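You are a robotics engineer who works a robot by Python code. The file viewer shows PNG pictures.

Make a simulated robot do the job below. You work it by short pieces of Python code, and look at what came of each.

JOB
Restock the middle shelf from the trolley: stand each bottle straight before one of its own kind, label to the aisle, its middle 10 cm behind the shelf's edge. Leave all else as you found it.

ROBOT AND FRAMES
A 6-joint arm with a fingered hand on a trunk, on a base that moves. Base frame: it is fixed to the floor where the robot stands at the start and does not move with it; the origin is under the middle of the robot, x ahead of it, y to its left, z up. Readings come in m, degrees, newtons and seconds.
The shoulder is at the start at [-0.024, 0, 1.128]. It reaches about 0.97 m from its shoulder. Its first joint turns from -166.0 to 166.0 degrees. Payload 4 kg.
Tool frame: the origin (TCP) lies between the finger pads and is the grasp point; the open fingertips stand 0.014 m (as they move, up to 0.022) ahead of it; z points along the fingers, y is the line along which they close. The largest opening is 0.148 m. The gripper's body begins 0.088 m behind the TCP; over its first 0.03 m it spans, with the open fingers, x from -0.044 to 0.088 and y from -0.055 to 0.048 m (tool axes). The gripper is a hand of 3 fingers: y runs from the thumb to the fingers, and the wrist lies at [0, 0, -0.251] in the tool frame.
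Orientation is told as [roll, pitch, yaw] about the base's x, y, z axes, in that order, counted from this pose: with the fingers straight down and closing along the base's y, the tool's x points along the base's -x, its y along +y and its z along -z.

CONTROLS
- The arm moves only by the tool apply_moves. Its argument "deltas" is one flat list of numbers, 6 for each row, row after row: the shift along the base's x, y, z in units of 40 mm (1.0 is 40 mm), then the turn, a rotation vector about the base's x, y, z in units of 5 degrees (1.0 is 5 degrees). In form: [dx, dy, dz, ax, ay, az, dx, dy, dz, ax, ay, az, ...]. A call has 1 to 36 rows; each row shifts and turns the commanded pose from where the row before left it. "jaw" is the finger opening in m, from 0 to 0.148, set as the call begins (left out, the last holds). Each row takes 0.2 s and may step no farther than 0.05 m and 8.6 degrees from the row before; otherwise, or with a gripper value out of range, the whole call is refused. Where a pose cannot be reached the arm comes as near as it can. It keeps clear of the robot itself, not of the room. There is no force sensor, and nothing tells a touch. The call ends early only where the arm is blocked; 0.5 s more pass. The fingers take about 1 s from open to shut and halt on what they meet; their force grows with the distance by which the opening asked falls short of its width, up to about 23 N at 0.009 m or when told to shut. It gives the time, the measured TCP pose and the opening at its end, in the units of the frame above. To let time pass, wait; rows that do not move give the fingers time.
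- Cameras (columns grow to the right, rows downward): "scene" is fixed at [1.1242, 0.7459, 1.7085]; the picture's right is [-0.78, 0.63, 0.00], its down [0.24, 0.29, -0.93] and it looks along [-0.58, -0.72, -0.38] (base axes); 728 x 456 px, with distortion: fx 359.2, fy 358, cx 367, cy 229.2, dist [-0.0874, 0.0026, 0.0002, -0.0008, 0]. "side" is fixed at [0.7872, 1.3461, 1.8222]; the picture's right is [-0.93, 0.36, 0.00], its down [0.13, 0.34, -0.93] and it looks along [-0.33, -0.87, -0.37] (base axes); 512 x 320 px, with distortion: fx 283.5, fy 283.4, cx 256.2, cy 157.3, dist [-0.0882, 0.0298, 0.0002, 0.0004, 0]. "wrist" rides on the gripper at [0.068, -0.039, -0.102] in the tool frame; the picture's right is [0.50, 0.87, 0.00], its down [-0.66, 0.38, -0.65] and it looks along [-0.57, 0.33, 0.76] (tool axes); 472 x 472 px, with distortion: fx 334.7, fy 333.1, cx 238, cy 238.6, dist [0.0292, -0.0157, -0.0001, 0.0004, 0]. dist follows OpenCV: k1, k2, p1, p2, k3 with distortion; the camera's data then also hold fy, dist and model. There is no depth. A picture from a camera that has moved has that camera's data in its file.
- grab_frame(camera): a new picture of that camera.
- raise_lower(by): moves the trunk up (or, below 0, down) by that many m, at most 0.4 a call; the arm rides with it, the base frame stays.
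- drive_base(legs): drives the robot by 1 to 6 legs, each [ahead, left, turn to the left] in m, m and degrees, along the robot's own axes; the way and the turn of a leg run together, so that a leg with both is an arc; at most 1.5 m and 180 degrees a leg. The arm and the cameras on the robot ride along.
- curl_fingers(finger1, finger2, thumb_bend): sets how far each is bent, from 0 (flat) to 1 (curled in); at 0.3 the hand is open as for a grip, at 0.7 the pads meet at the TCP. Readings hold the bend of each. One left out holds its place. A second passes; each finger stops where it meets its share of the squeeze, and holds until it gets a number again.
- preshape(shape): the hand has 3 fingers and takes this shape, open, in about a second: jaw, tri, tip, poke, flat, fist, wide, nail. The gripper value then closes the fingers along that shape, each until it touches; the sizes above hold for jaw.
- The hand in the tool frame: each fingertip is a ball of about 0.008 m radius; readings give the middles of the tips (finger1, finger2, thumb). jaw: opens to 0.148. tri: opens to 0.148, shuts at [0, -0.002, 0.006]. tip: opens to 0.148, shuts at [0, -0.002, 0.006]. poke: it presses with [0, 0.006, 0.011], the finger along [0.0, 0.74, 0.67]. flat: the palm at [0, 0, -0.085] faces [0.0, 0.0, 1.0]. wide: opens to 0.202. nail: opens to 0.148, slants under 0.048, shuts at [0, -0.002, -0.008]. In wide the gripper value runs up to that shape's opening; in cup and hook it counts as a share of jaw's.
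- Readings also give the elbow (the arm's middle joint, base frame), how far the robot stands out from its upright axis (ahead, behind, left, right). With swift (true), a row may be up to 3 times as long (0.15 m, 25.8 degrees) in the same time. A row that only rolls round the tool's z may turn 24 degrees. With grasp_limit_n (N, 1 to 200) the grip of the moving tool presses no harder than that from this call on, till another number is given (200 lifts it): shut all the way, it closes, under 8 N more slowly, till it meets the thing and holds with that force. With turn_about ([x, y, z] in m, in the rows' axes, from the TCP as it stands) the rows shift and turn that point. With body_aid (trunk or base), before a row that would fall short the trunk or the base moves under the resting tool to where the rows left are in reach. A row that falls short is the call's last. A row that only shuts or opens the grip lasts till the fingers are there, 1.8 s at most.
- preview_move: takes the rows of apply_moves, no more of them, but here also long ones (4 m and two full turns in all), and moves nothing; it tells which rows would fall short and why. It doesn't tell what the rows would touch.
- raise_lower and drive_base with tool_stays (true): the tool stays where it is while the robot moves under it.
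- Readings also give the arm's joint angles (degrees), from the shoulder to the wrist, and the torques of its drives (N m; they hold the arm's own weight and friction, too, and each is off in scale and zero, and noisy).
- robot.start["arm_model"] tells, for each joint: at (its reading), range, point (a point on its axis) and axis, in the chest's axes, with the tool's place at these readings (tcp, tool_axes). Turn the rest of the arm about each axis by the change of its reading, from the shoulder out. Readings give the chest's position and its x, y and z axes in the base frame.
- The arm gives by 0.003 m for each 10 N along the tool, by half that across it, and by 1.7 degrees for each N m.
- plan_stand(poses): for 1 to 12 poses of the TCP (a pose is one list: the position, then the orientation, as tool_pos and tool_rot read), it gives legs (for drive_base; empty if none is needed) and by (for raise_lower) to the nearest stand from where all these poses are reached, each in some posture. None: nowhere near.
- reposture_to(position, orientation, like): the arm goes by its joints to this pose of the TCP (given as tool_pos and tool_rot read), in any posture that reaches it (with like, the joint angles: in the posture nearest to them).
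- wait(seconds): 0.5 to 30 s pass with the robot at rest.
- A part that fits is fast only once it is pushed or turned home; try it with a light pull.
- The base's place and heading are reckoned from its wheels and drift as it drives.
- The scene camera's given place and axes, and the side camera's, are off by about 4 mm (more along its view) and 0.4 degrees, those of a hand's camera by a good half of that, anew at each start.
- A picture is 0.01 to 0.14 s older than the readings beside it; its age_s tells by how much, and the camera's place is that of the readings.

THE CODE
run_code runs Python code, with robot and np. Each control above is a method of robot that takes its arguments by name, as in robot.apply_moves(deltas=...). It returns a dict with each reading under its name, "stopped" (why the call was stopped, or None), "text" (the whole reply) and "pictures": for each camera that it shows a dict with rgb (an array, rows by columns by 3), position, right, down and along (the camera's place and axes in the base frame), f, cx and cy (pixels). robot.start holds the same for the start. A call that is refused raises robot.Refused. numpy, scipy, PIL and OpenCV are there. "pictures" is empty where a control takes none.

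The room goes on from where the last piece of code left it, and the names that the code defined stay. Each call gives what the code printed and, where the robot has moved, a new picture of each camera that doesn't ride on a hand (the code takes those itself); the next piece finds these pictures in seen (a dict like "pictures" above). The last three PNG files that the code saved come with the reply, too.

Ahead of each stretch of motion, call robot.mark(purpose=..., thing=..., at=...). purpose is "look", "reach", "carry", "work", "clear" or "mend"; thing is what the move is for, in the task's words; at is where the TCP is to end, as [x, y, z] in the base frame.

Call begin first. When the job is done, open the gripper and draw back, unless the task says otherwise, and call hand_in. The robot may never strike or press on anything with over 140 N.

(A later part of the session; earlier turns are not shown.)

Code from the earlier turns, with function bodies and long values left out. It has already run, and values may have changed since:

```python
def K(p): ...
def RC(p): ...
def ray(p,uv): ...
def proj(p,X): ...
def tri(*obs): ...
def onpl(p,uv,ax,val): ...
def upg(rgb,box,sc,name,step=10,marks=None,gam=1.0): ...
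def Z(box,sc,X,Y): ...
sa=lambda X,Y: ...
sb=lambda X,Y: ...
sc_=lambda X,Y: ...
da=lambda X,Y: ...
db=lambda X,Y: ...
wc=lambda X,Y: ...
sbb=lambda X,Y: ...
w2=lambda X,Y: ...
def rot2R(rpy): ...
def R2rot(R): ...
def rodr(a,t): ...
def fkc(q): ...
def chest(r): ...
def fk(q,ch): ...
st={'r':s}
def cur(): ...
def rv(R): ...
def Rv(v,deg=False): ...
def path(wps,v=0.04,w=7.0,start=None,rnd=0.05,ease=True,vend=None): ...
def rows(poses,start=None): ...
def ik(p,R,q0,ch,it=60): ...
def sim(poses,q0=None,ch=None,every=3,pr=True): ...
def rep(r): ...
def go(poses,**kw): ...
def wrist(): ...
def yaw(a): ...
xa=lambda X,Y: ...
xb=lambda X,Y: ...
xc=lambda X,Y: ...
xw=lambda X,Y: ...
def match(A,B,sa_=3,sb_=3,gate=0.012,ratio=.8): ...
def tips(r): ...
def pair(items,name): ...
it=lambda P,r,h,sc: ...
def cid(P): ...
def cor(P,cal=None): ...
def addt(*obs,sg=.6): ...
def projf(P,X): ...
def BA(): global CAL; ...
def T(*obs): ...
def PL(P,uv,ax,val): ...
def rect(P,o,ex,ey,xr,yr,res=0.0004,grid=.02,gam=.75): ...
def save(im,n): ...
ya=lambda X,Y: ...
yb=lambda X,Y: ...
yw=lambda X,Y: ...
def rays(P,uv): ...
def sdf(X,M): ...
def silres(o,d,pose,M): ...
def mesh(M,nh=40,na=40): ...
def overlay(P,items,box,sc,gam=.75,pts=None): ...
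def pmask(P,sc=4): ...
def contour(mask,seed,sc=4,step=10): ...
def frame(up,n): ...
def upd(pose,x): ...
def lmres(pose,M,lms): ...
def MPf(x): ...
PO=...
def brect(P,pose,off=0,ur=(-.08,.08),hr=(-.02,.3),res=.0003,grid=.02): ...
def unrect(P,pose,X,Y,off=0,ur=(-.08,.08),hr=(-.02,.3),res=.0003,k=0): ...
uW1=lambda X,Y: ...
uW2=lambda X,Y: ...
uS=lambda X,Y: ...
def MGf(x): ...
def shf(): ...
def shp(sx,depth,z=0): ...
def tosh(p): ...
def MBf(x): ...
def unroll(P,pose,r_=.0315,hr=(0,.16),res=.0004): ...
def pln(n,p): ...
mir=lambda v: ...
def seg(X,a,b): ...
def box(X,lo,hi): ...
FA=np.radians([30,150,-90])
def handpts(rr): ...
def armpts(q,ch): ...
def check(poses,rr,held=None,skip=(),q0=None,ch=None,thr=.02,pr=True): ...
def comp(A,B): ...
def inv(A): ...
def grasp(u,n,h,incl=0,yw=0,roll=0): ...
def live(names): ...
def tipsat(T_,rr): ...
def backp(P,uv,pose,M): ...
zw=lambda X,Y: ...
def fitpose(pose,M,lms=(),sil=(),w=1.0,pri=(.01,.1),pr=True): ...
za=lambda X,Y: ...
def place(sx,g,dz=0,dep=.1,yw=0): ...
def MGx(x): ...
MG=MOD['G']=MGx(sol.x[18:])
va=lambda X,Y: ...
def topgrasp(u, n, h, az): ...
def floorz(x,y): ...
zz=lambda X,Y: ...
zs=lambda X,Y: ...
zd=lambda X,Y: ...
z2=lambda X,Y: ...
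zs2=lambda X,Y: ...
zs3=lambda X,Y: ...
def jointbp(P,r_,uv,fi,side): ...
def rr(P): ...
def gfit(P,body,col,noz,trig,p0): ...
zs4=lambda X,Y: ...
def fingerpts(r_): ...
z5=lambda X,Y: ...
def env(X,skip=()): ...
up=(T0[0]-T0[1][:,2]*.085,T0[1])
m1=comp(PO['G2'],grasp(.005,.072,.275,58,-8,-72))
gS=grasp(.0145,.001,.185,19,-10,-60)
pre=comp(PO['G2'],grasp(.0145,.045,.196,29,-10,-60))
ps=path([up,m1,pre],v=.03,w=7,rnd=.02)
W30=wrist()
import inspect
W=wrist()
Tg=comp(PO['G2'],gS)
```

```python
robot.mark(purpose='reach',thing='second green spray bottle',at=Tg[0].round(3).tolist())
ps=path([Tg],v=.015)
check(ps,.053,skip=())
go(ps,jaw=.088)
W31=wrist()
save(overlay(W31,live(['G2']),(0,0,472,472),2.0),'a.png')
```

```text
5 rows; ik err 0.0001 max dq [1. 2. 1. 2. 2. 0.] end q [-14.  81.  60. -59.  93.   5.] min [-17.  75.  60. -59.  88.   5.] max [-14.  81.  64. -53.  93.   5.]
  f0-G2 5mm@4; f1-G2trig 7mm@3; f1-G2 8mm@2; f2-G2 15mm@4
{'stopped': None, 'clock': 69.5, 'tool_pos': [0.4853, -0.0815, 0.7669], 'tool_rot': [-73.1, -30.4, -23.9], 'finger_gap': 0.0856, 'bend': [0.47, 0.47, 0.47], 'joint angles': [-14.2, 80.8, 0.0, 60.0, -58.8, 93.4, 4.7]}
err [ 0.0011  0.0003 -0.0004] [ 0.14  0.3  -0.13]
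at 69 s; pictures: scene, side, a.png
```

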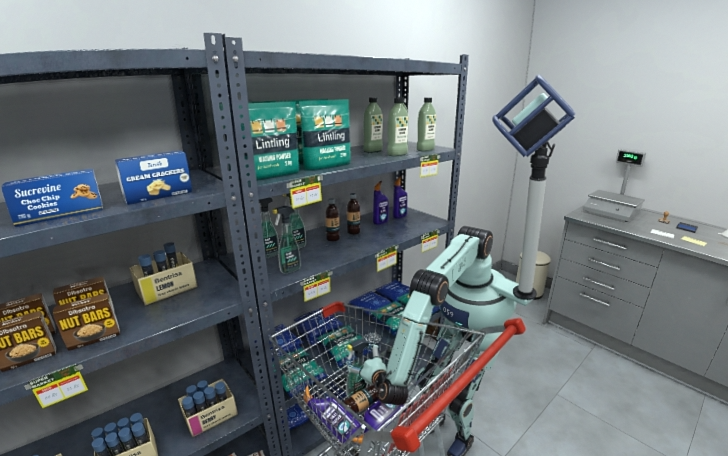

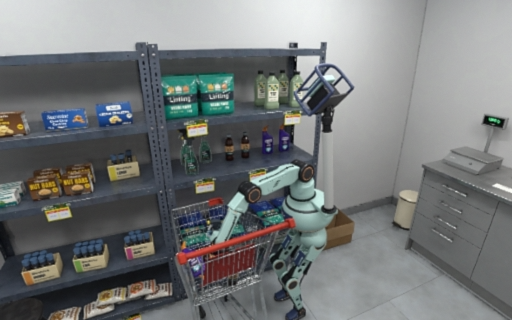

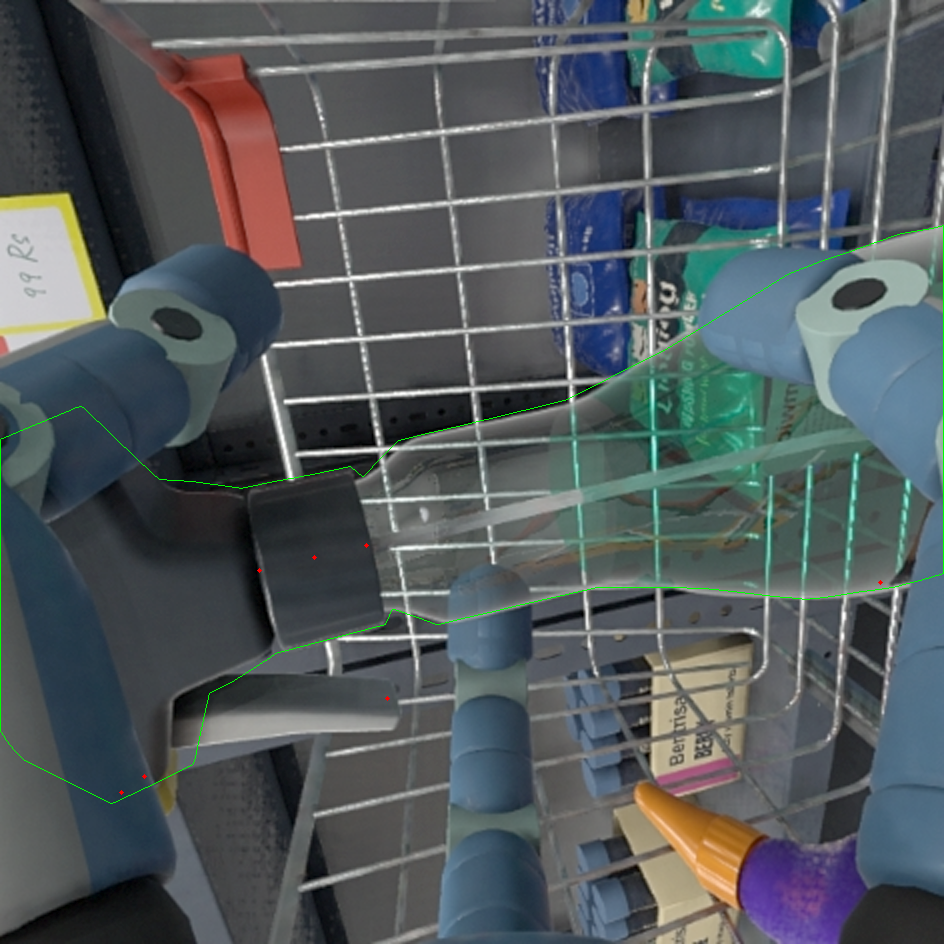

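```python
r=rep(robot.curl_fingers(finger1=.73,finger2=.73,thumb_bend=.68))
print(r['fingertips'],r['joint torques'])
W32=wrist()
save(overlay(W32,live(['G2']),(0,0,472,472),2.0),'a.png')
```

```text
{'stopped': None, 'clock': 70.7, 'tool_pos': [0.4851, -0.0816, 0.7672], 'tool_rot': [-73.2, -30.5, -23.6], 'finger_gap': 0.013, 'bend': [0.62, 0.58, 0.69], 'joint angles': [-14.2, 80.8, 0.0, 60.1, -58.8, 93.4, 4.8]}
[[0.0187, 0.0085, 0.0086], [-0.0251, 0.014, 0.0084], [-0.0004, -0.0093, 0.0054]] [-0.91, -23.57, -0.36, -4.31, -0.44, 0.33, -0.03]
at 71 s; pictures: scene, side, a.png
```

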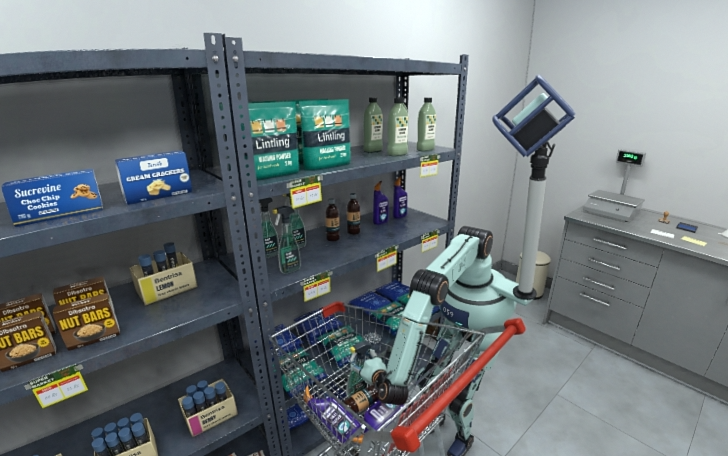

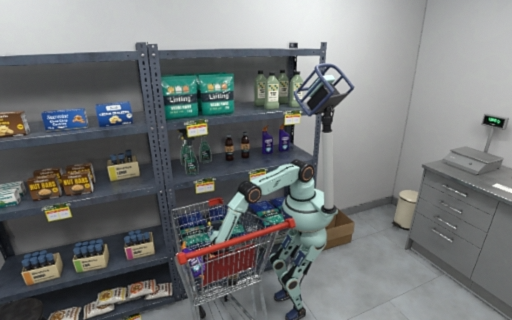

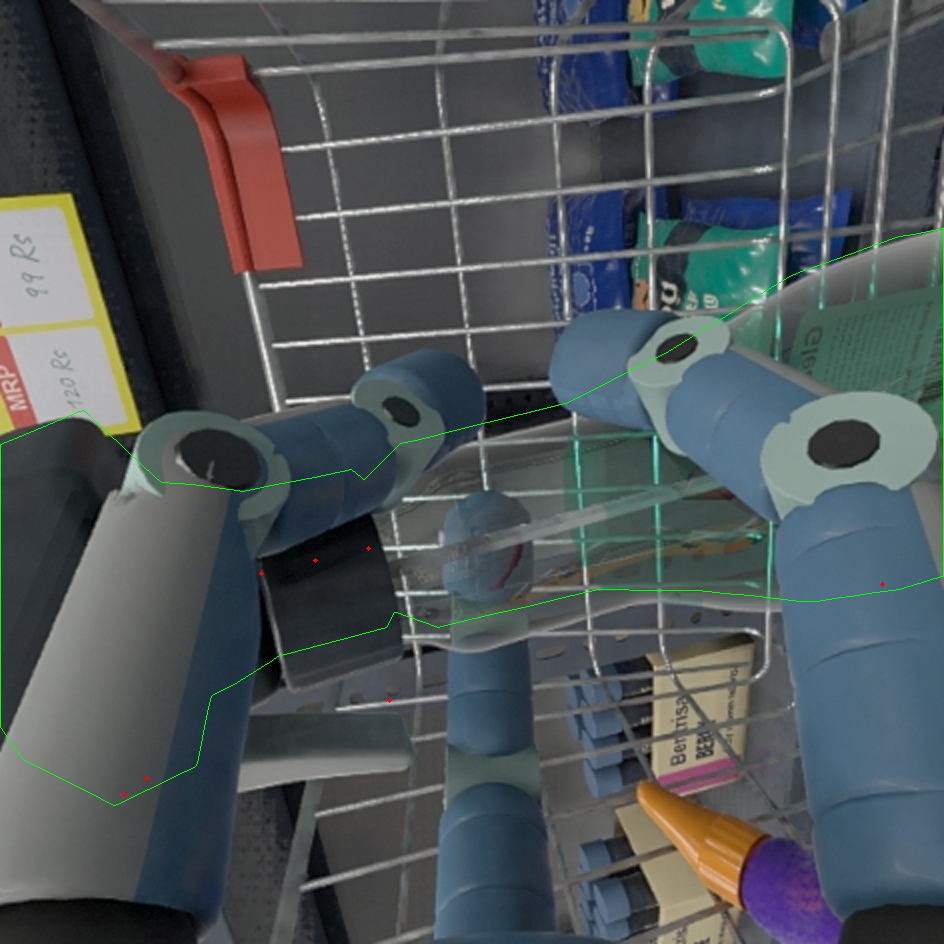

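```python
print(MG.keys());print(MG['L'])
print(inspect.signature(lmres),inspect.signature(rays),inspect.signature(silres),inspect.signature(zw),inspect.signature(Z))
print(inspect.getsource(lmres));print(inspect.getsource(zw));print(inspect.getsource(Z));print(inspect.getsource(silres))
upg(W32['rgb'],(0,0,472,472),2.5,'a.png',step=0,gam=.75)
upg(W31['rgb'],(0,0,472,472),2.5,'b.png',step=0,gam=.75)
```

```text
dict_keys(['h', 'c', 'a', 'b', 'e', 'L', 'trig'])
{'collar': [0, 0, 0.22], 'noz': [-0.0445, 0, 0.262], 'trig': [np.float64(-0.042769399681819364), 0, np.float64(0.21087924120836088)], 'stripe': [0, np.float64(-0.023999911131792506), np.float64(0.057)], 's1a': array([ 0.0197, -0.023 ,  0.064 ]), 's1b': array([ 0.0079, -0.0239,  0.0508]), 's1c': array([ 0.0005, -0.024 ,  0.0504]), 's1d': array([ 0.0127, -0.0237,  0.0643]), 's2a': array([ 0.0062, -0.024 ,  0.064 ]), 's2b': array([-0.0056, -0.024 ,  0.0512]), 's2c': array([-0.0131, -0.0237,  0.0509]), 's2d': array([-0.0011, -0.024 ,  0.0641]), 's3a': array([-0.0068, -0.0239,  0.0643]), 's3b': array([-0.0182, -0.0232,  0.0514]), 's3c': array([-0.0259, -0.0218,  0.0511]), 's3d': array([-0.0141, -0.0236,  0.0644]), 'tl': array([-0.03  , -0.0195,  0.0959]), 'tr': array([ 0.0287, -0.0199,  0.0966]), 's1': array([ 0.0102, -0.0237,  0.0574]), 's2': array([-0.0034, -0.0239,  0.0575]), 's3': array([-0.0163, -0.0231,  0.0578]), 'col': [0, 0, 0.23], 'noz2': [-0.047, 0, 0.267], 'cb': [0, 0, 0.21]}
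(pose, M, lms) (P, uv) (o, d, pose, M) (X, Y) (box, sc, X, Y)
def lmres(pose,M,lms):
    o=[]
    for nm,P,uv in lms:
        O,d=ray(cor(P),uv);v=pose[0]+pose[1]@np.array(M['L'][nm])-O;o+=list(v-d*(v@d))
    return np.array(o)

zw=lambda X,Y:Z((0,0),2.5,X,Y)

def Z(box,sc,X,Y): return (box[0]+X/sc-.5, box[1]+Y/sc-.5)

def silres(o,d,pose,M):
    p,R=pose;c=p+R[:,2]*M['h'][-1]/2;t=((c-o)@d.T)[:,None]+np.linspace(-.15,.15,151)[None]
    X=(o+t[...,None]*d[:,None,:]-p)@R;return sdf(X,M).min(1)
at 71 s; pictures: a.png, b.png
```

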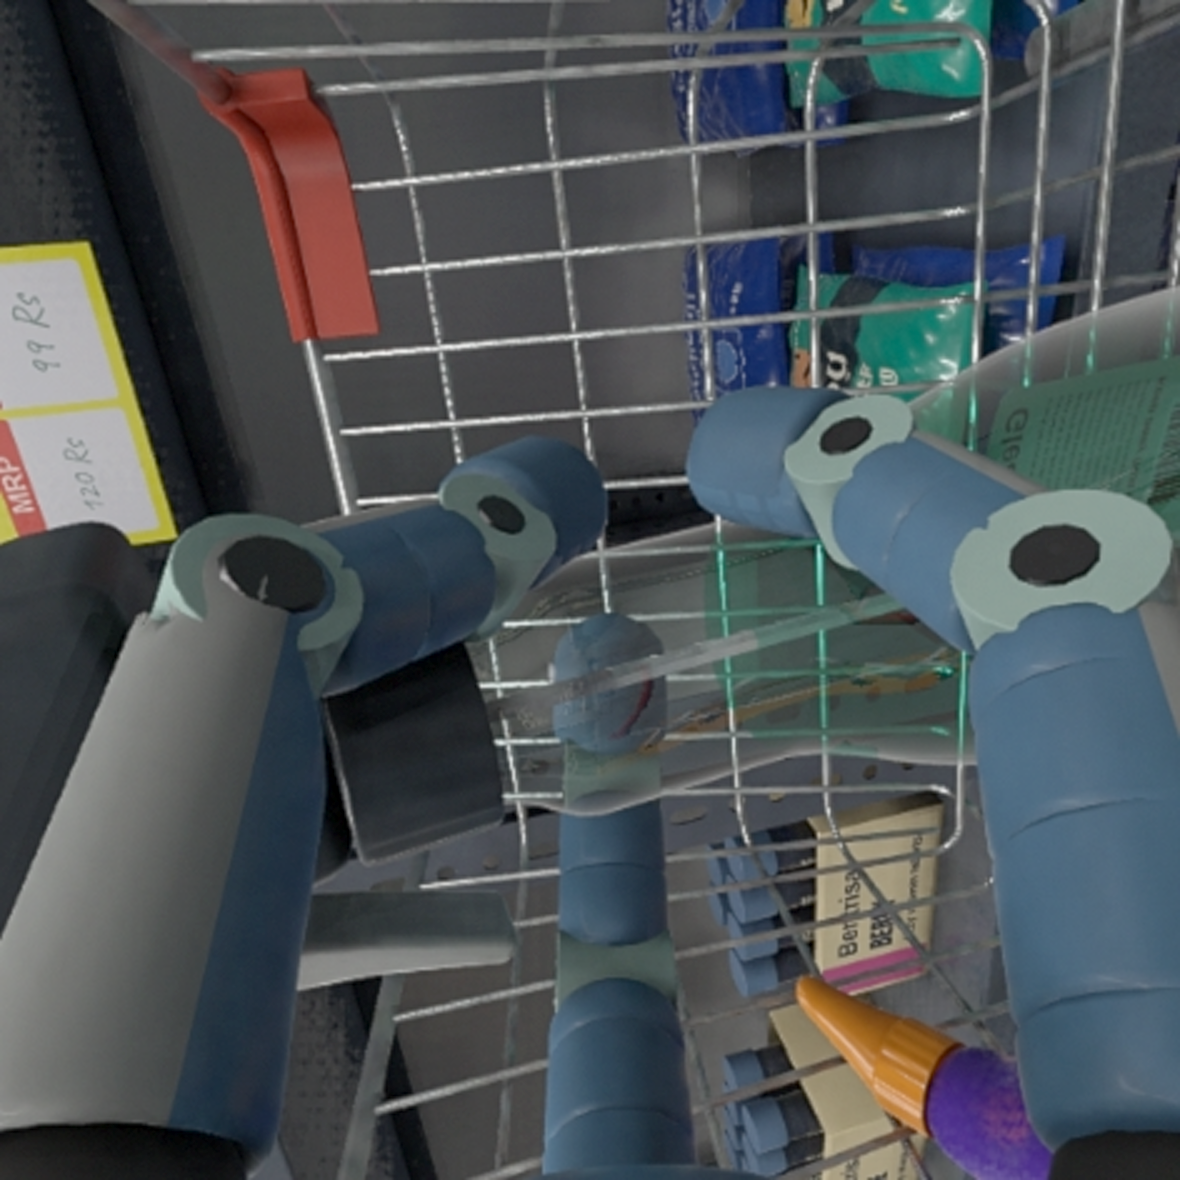

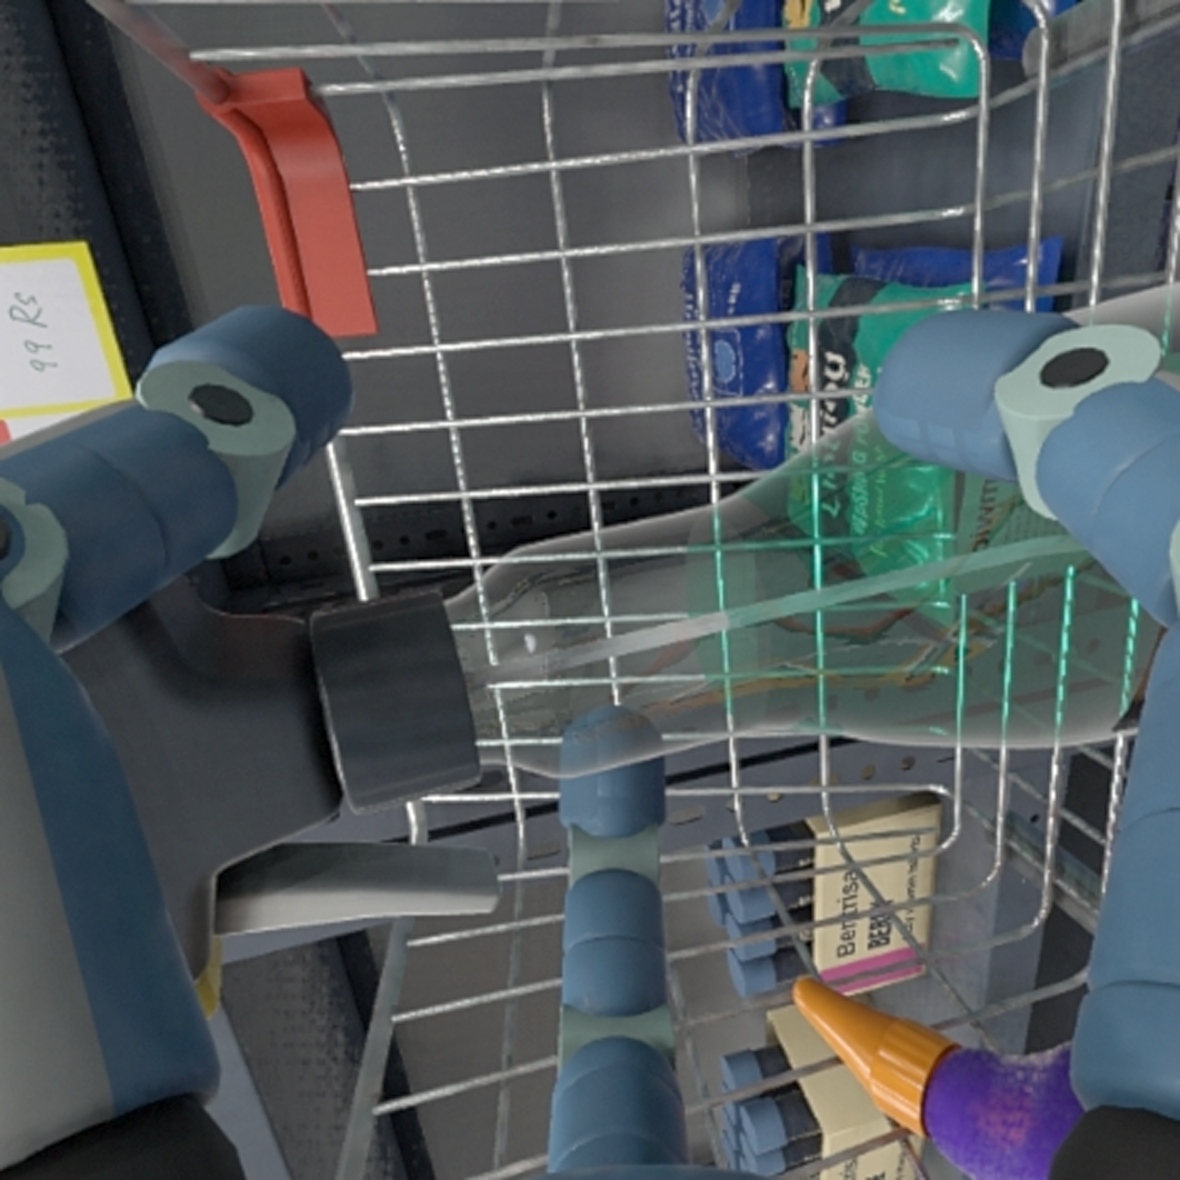

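```python
s31=[zw(*p) for p in [(500,765),(560,777),(620,765),(690,745),(760,733),(850,735),(950,745),(1040,746),(520,552),(590,530),(660,516),(720,500),(790,462),(850,425),(1130,298),(1170,287),(355,810),(420,797),(478,783),(320,611),(380,600),(438,593)]]
p31=fitpose(PO['G2'],MG,lms=[('trig',W31,zw(490,880))],sil=[(W31,s31,1.)],w=.3)
s32=[zw(*p) for p in [(520,803),(580,813),(640,803),(700,778),(760,762),(820,755),(880,758),(950,765),(560,565),(620,545),(680,528),(970,370),(1050,330),(1120,302),(1175,290),(365,862),(430,845),(500,822)]]
p32=fitpose(p31,MG,lms=[('trig',W32,zw(506,930))],sil=[(W32,s32,1.)],w=.3)
print(p31,p32)
save(overlay(W32,[(p32,MG)],(0,0,472,472),2.0),'a.png')
g=comp(inv(p32),cur());print(g)
r=st['r'];tips=np.array(r['fingertips'])@g[1].T+g[0];print(tips, sdf(tips,MG))
```

```text
shift [ 0.0008 -0.0013 -0.0004] turn [0.5 0.5 1.5] rms 0.31
shift [-0.0006  0.0005  0.0004] turn [-3.2 -0.3  1.4] rms 0.36
(array([ 0.501 , -0.1011,  0.5829]), array([[-0.9976, -0.0692, -0.0019],
       [ 0.0689, -0.9948,  0.0753],
       [-0.0071,  0.075 ,  0.9972]])) (array([ 0.5004, -0.1005,  0.5832]), array([[-0.9989, -0.046 , -0.0096],
       [ 0.0444, -0.9904,  0.1306],
       [-0.0155,  0.13  ,  0.9914]]))
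(array([0.0133, 0.0059, 0.185 ]), array([[ 0.8119, -0.5444,  0.2109],
       [-0.3713, -0.2027,  0.9061],
       [-0.4506, -0.8139, -0.3667]]))
[[ 0.0256  0.005   0.1665]
 [-0.013   0.02    0.1818]
 [ 0.0191  0.0128  0.1908]] [0.0054 0.006  0.0044]
at 71 s; pictures: a.png
```

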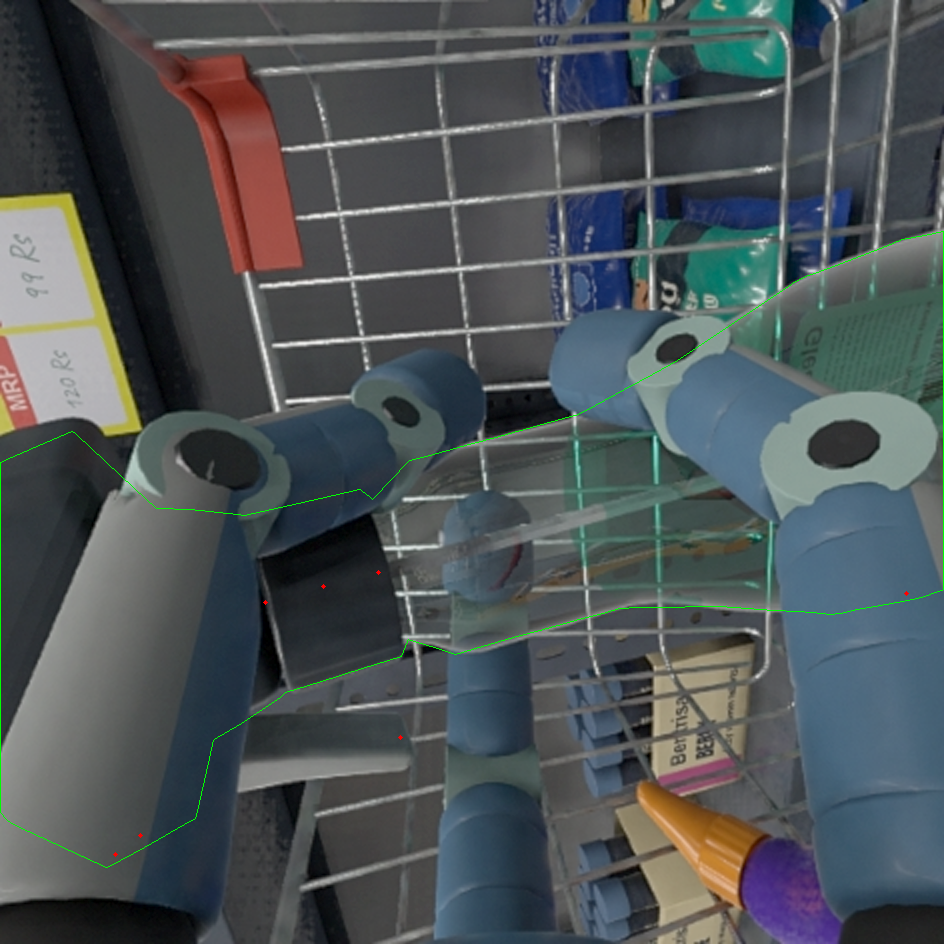

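```python
PO['G2']=p32
r=rep(robot.curl_fingers(thumb_bend=.76))
print(r['fingertips'],r['joint torques'])
W33=wrist()
save(overlay(W33,[(p32,MG)],(0,0,472,472),2.0),'a.png')
```

```text
{'stopped': None, 'clock': 72.0, 'tool_pos': [0.4854, -0.0817, 0.7664], 'tool_rot': [-73.3, -30.7, -23.5], 'finger_gap': 0.0037, 'bend': [0.67, 0.63, 0.67], 'joint angles': [-14.2, 80.9, 0.0, 59.9, -58.9, 93.5, 4.9]}
[[0.0111, 0.0066, 0.0054], [-0.0172, 0.0091, 0.0071], [-0.0001, -0.0069, 0.0003]] [-0.86, -24.47, -0.53, -4.61, -0.66, 1.6, -0.04]
at 72 s; pictures: scene, side, a.png
```

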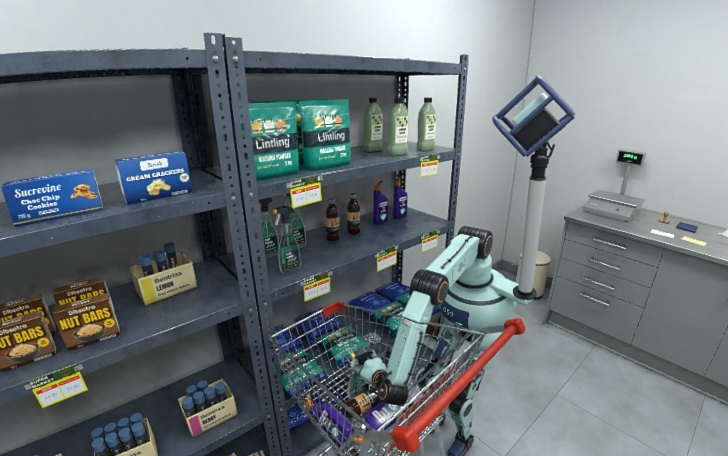

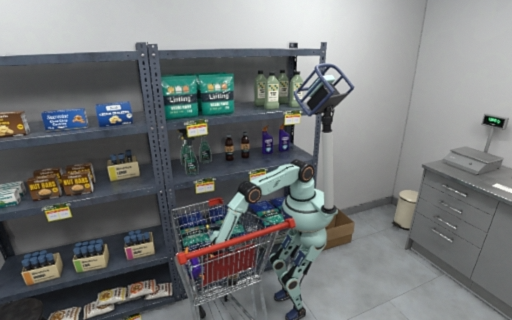

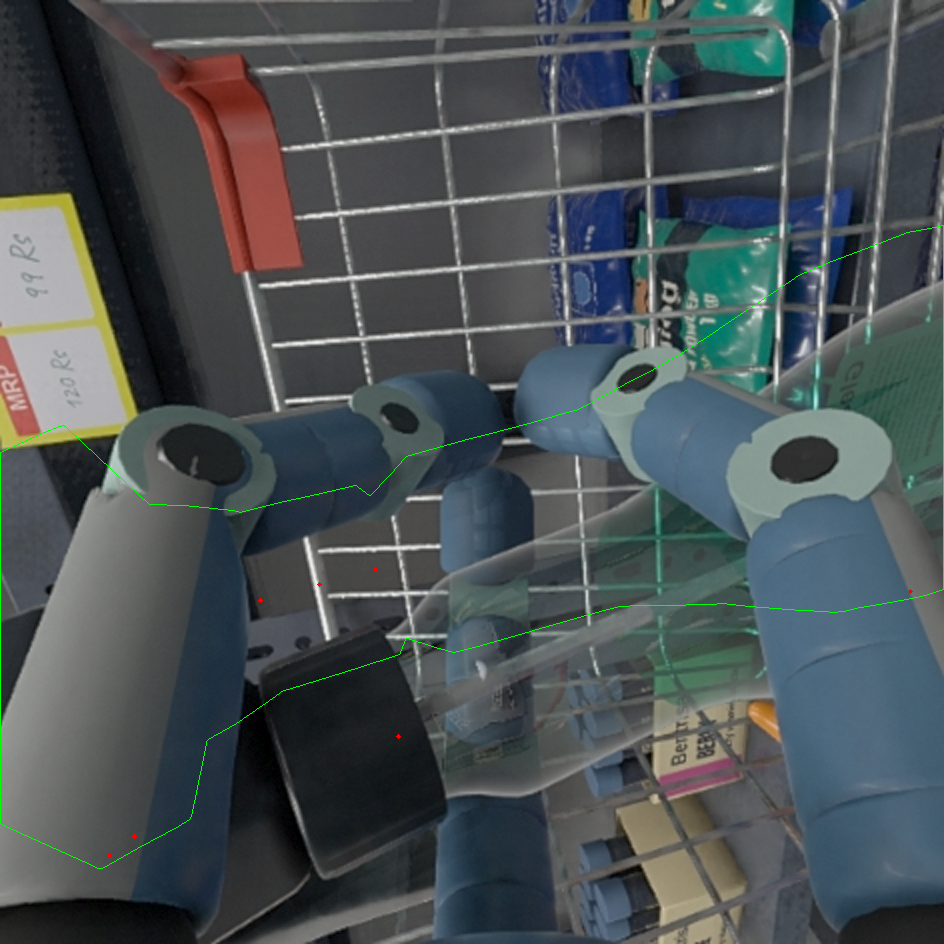

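```python
W33=wrist()
upg(W33['rgb'],(0,0,472,472),2.5,'a.png',step=0,gam=.75)
S=seen['scene']
upg(S['rgb'],(280,320,440,456),7,'b.png',step=10,gam=.75)
save(overlay(S,live(['G2','B1','P1','P2','B2']),(280,320,440,456),7),'c.png')
```

```text
at 72 s; pictures: a.png, b.png, c.png
```

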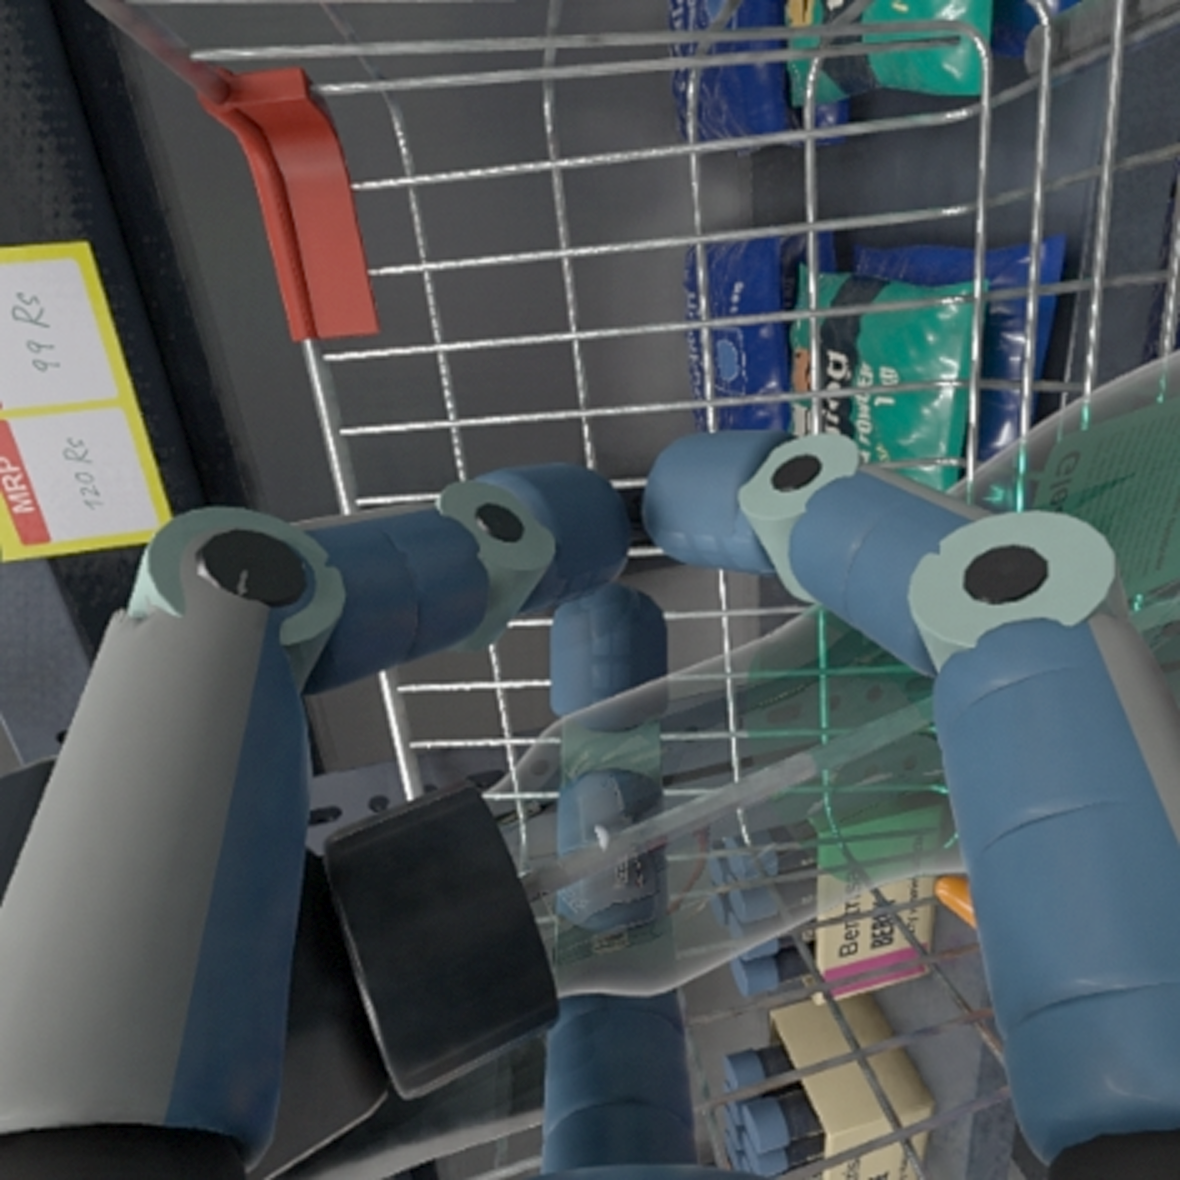

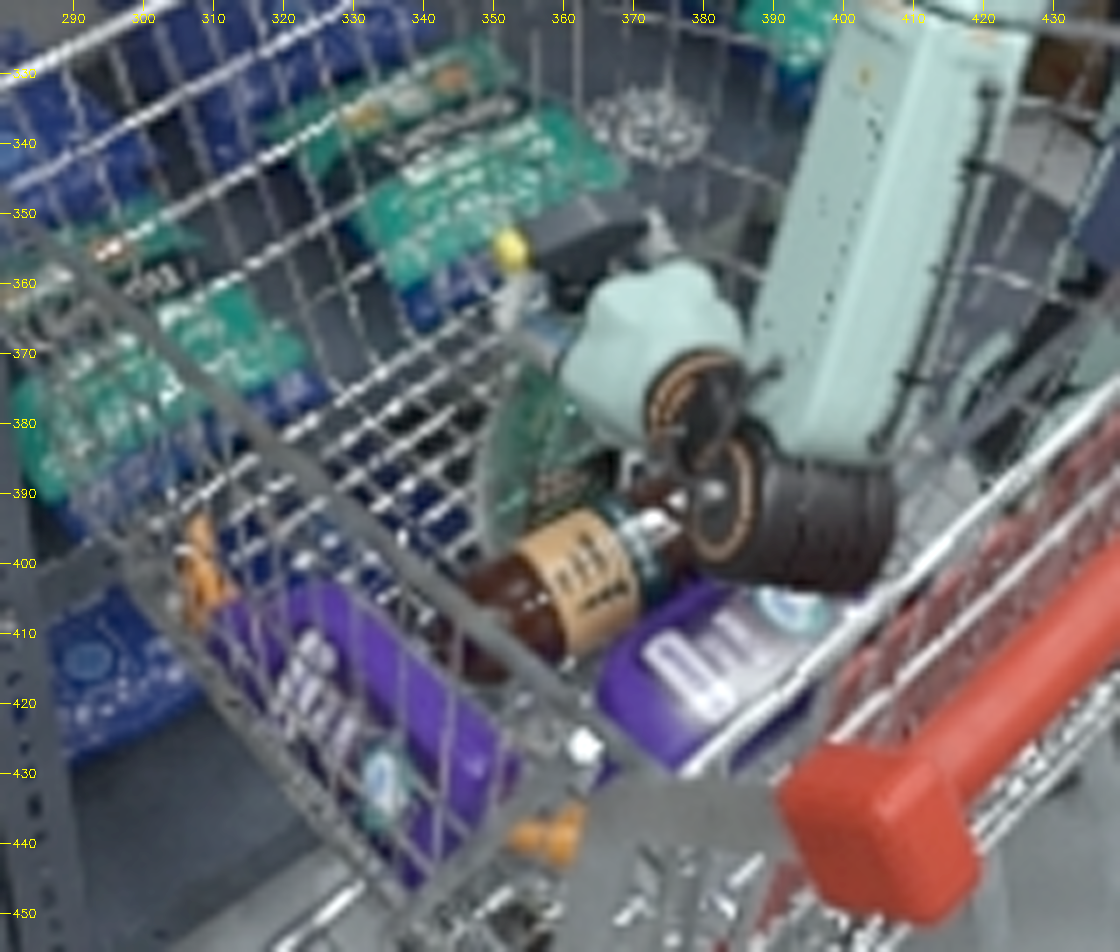

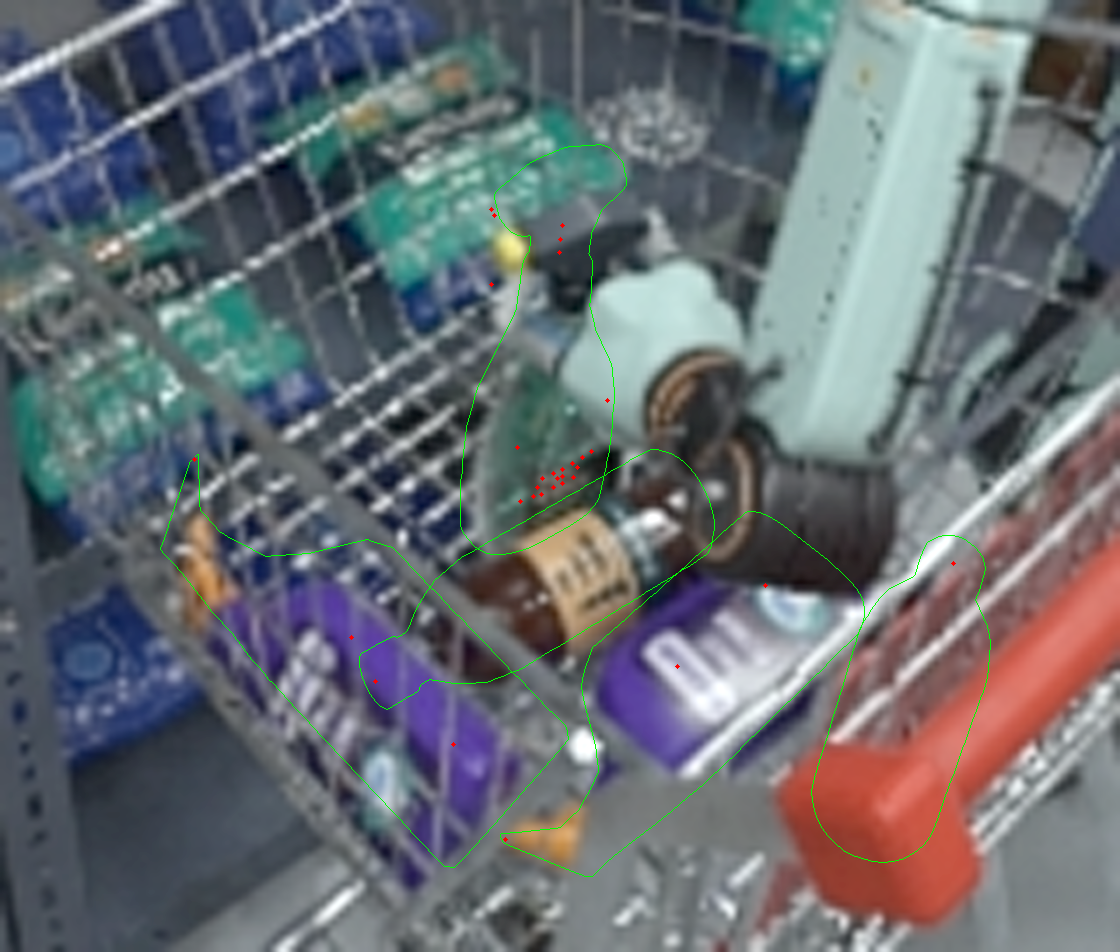

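```python
s33=[zw(*p) for p in [(510,775),(560,722),(620,694),(700,664),(760,638),(810,610),(960,487),(1020,445),(1090,400),(1170,357),(560,995),(620,997),(680,985),(740,955),(800,920),(870,885),(950,860),(330,838),(400,808),(470,783),(410,1098),(480,1062),(555,1022)]]
ini=(p32[0],Rv([-9,0,0],True)@p32[1])
S=seen['scene']
MG['L']['nozt']=[-.05,0,.262]
p33=fitpose(ini,MG,lms=[('noz',S,Z((280,320),7,512,248))],sil=[(W33,s33,1.),(S,[Z((280,320),7,*p) for p in [(478,500),(480,460),(495,415),(515,375)]],.3)],w=.3,pri=(.02,.3))
print(p33)
save(overlay(W33,[(p33,MG)],(0,0,472,472),2.0),'a.png')
save(overlay(S,[(p33,MG)],(280,320,440,456),6),'b.png')
g=comp(inv(p33),cur());print(g)
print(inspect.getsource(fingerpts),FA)
r=st['r'];rr=np.linalg.norm(np.array(r['fingertips'])[:,:2],axis=1);H,hn=handpts(rr)
for h,n in zip(H,hn):
    X=g[1]@h[:3]+g[0];print(n,h[:3].round(3),X.round(3),(sdf(X[None],MG)[0]-h[3]).round(4)) if n[0]=='f' and n!='flange' or n=='palm' and h[2]>-.11 else None
```

```text
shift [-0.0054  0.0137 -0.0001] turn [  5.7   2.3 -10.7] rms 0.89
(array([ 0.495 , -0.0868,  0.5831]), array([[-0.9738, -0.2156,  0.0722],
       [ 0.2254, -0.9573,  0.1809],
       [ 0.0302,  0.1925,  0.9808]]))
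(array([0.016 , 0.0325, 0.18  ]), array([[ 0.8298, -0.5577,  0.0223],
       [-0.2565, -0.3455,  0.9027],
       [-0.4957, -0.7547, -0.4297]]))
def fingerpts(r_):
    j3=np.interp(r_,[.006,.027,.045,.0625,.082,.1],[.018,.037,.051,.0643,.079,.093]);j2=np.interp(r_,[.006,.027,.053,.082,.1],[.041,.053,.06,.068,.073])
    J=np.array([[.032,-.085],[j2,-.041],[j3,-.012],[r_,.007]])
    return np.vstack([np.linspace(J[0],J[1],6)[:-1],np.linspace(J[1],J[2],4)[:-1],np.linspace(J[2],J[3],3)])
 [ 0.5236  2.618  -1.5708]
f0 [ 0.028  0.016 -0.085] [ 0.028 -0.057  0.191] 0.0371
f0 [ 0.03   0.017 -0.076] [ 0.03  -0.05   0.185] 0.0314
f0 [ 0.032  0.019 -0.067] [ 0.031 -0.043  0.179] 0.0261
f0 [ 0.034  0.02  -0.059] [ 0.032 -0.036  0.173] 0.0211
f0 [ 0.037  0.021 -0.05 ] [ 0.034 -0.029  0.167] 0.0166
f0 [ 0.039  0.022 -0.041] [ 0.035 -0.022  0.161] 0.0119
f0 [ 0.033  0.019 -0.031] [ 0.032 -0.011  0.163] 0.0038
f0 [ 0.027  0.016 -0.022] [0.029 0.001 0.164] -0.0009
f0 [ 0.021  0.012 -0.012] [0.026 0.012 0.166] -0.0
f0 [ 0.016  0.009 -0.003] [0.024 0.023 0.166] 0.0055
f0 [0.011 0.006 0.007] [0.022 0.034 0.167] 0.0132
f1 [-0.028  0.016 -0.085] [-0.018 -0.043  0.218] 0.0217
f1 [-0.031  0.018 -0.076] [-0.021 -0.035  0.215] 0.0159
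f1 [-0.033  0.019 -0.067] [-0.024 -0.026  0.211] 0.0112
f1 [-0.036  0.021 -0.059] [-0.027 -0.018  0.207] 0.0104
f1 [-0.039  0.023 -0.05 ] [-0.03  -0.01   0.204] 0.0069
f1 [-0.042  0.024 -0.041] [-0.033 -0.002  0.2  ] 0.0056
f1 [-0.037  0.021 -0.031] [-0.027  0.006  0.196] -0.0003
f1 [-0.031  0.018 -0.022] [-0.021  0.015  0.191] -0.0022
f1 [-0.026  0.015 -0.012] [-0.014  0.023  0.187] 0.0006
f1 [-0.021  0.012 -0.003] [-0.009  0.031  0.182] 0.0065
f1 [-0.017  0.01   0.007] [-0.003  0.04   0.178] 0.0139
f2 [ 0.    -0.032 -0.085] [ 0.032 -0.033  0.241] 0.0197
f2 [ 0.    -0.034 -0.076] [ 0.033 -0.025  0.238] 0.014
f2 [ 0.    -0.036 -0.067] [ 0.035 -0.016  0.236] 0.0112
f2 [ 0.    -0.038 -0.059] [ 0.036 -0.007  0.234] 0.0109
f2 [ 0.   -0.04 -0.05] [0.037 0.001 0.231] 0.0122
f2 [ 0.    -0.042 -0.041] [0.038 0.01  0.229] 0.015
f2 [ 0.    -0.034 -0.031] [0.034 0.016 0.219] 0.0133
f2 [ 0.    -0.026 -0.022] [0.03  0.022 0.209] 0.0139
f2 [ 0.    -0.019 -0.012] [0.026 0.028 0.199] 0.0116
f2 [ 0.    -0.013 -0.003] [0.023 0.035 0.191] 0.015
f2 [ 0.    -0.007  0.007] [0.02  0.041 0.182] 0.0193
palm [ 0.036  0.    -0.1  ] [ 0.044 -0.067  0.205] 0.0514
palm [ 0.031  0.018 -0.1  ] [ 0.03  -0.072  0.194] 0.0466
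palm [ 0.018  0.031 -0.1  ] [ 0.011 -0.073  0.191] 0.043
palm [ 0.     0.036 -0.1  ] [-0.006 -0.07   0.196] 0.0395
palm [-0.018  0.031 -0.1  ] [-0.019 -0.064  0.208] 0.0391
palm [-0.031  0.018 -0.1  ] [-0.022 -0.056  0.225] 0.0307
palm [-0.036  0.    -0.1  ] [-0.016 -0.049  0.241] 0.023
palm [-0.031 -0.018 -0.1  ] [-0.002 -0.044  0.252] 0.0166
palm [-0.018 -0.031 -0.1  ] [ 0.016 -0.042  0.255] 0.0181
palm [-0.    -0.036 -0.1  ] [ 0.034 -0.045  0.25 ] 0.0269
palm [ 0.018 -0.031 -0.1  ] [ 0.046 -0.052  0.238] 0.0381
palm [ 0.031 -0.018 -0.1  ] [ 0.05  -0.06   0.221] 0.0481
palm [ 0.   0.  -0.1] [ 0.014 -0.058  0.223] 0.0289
at 72 s; pictures: a.png, b.png
```

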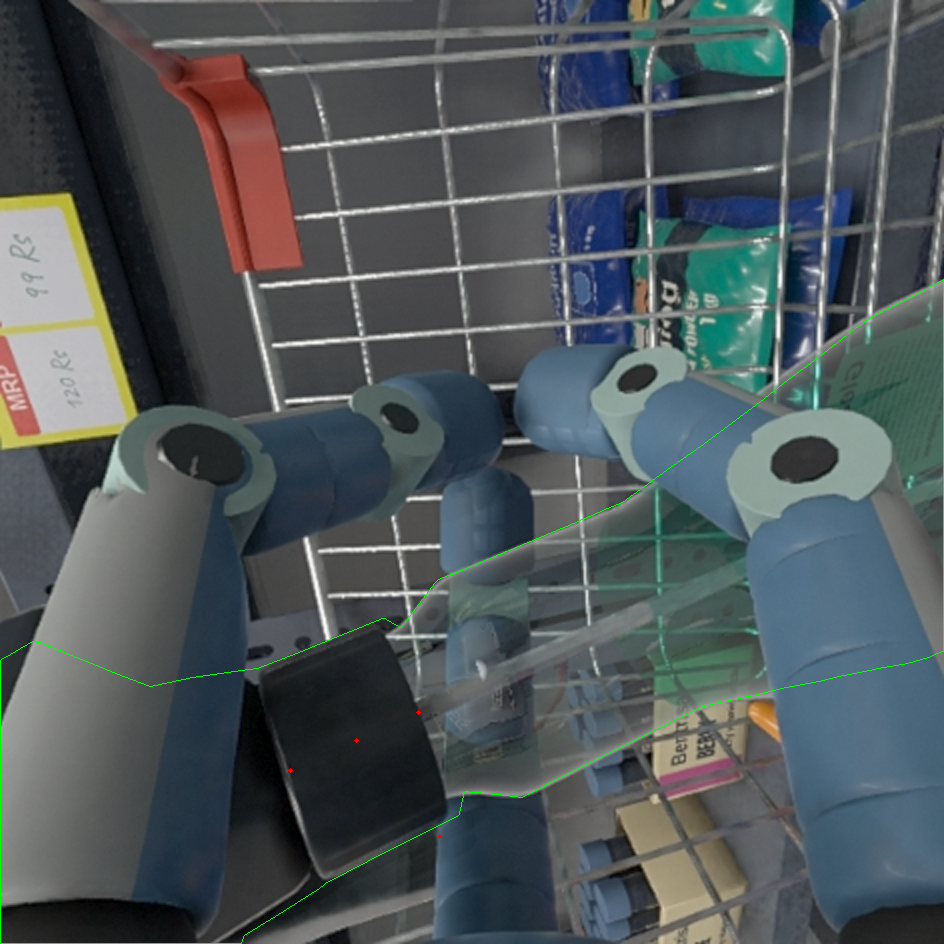

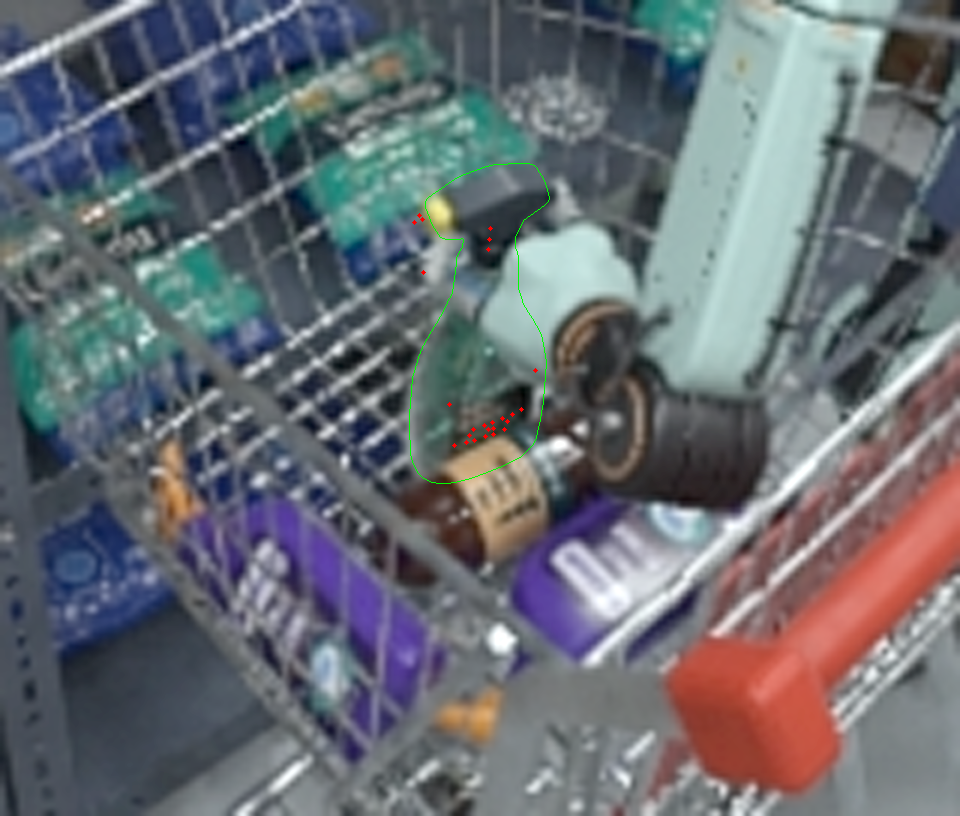

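```python
upg(W33['rgb'],(0,280,300,472),4,'c.png',step=20,gam=.55)
MG['L']['nozc']=[-.052,0,.262]
best=[]
for yw in (-10,5,20,35):
    ini=(p32[0],Rv([-9,0,0],True)@p32[1]@Rv([0,0,yw],True))
    q=ini
    for k in range(3):
        q=fitpose(q,MG,lms=[('nozc',S,Z((280,320),7,512,248))],sil=[(W33,s33,1.),(S,[Z((280,320),7,*p) for p in [(478,500),(480,460),(495,415),(515,375)]],.3)],w=.6,pri=(.05,1),pr=k==2)
    print(yw,q[0].round(4),q[1][:,2].round(3),np.degrees(np.arctan2(-q[1][1,1],-q[1][0,1])).round(1));best.append(q)
p33=best[2]
save(overlay(W33,[(p33,MG)],(0,0,472,472),2.0),'a.png')
save(overlay(S,[(p33,MG)],(280,320,440,456),6),'b.png')
```

```text
shift [0. 0. 0.] turn [0. 0. 0.] rms 1.68
-10 [ 0.4958 -0.0885  0.5836] [0.058 0.2   0.978] 75.3
shift [0. 0. 0.] turn [0. 0. 0.] rms 1.61
5 [ 0.4956 -0.0872  0.5861] [0.059 0.196 0.979] 73.8
shift [0. 0. 0.] turn [0. 0. 0.] rms 1.68
20 [ 0.4958 -0.0884  0.5836] [0.057 0.199 0.978] 75.4
shift [-0.  0. -0.] turn [-0. -0.  0.] rms 1.62
35 [ 0.4956 -0.0871  0.586 ] [0.059 0.195 0.979] 73.9
at 72 s; pictures: c.png, a.png, b.png
```

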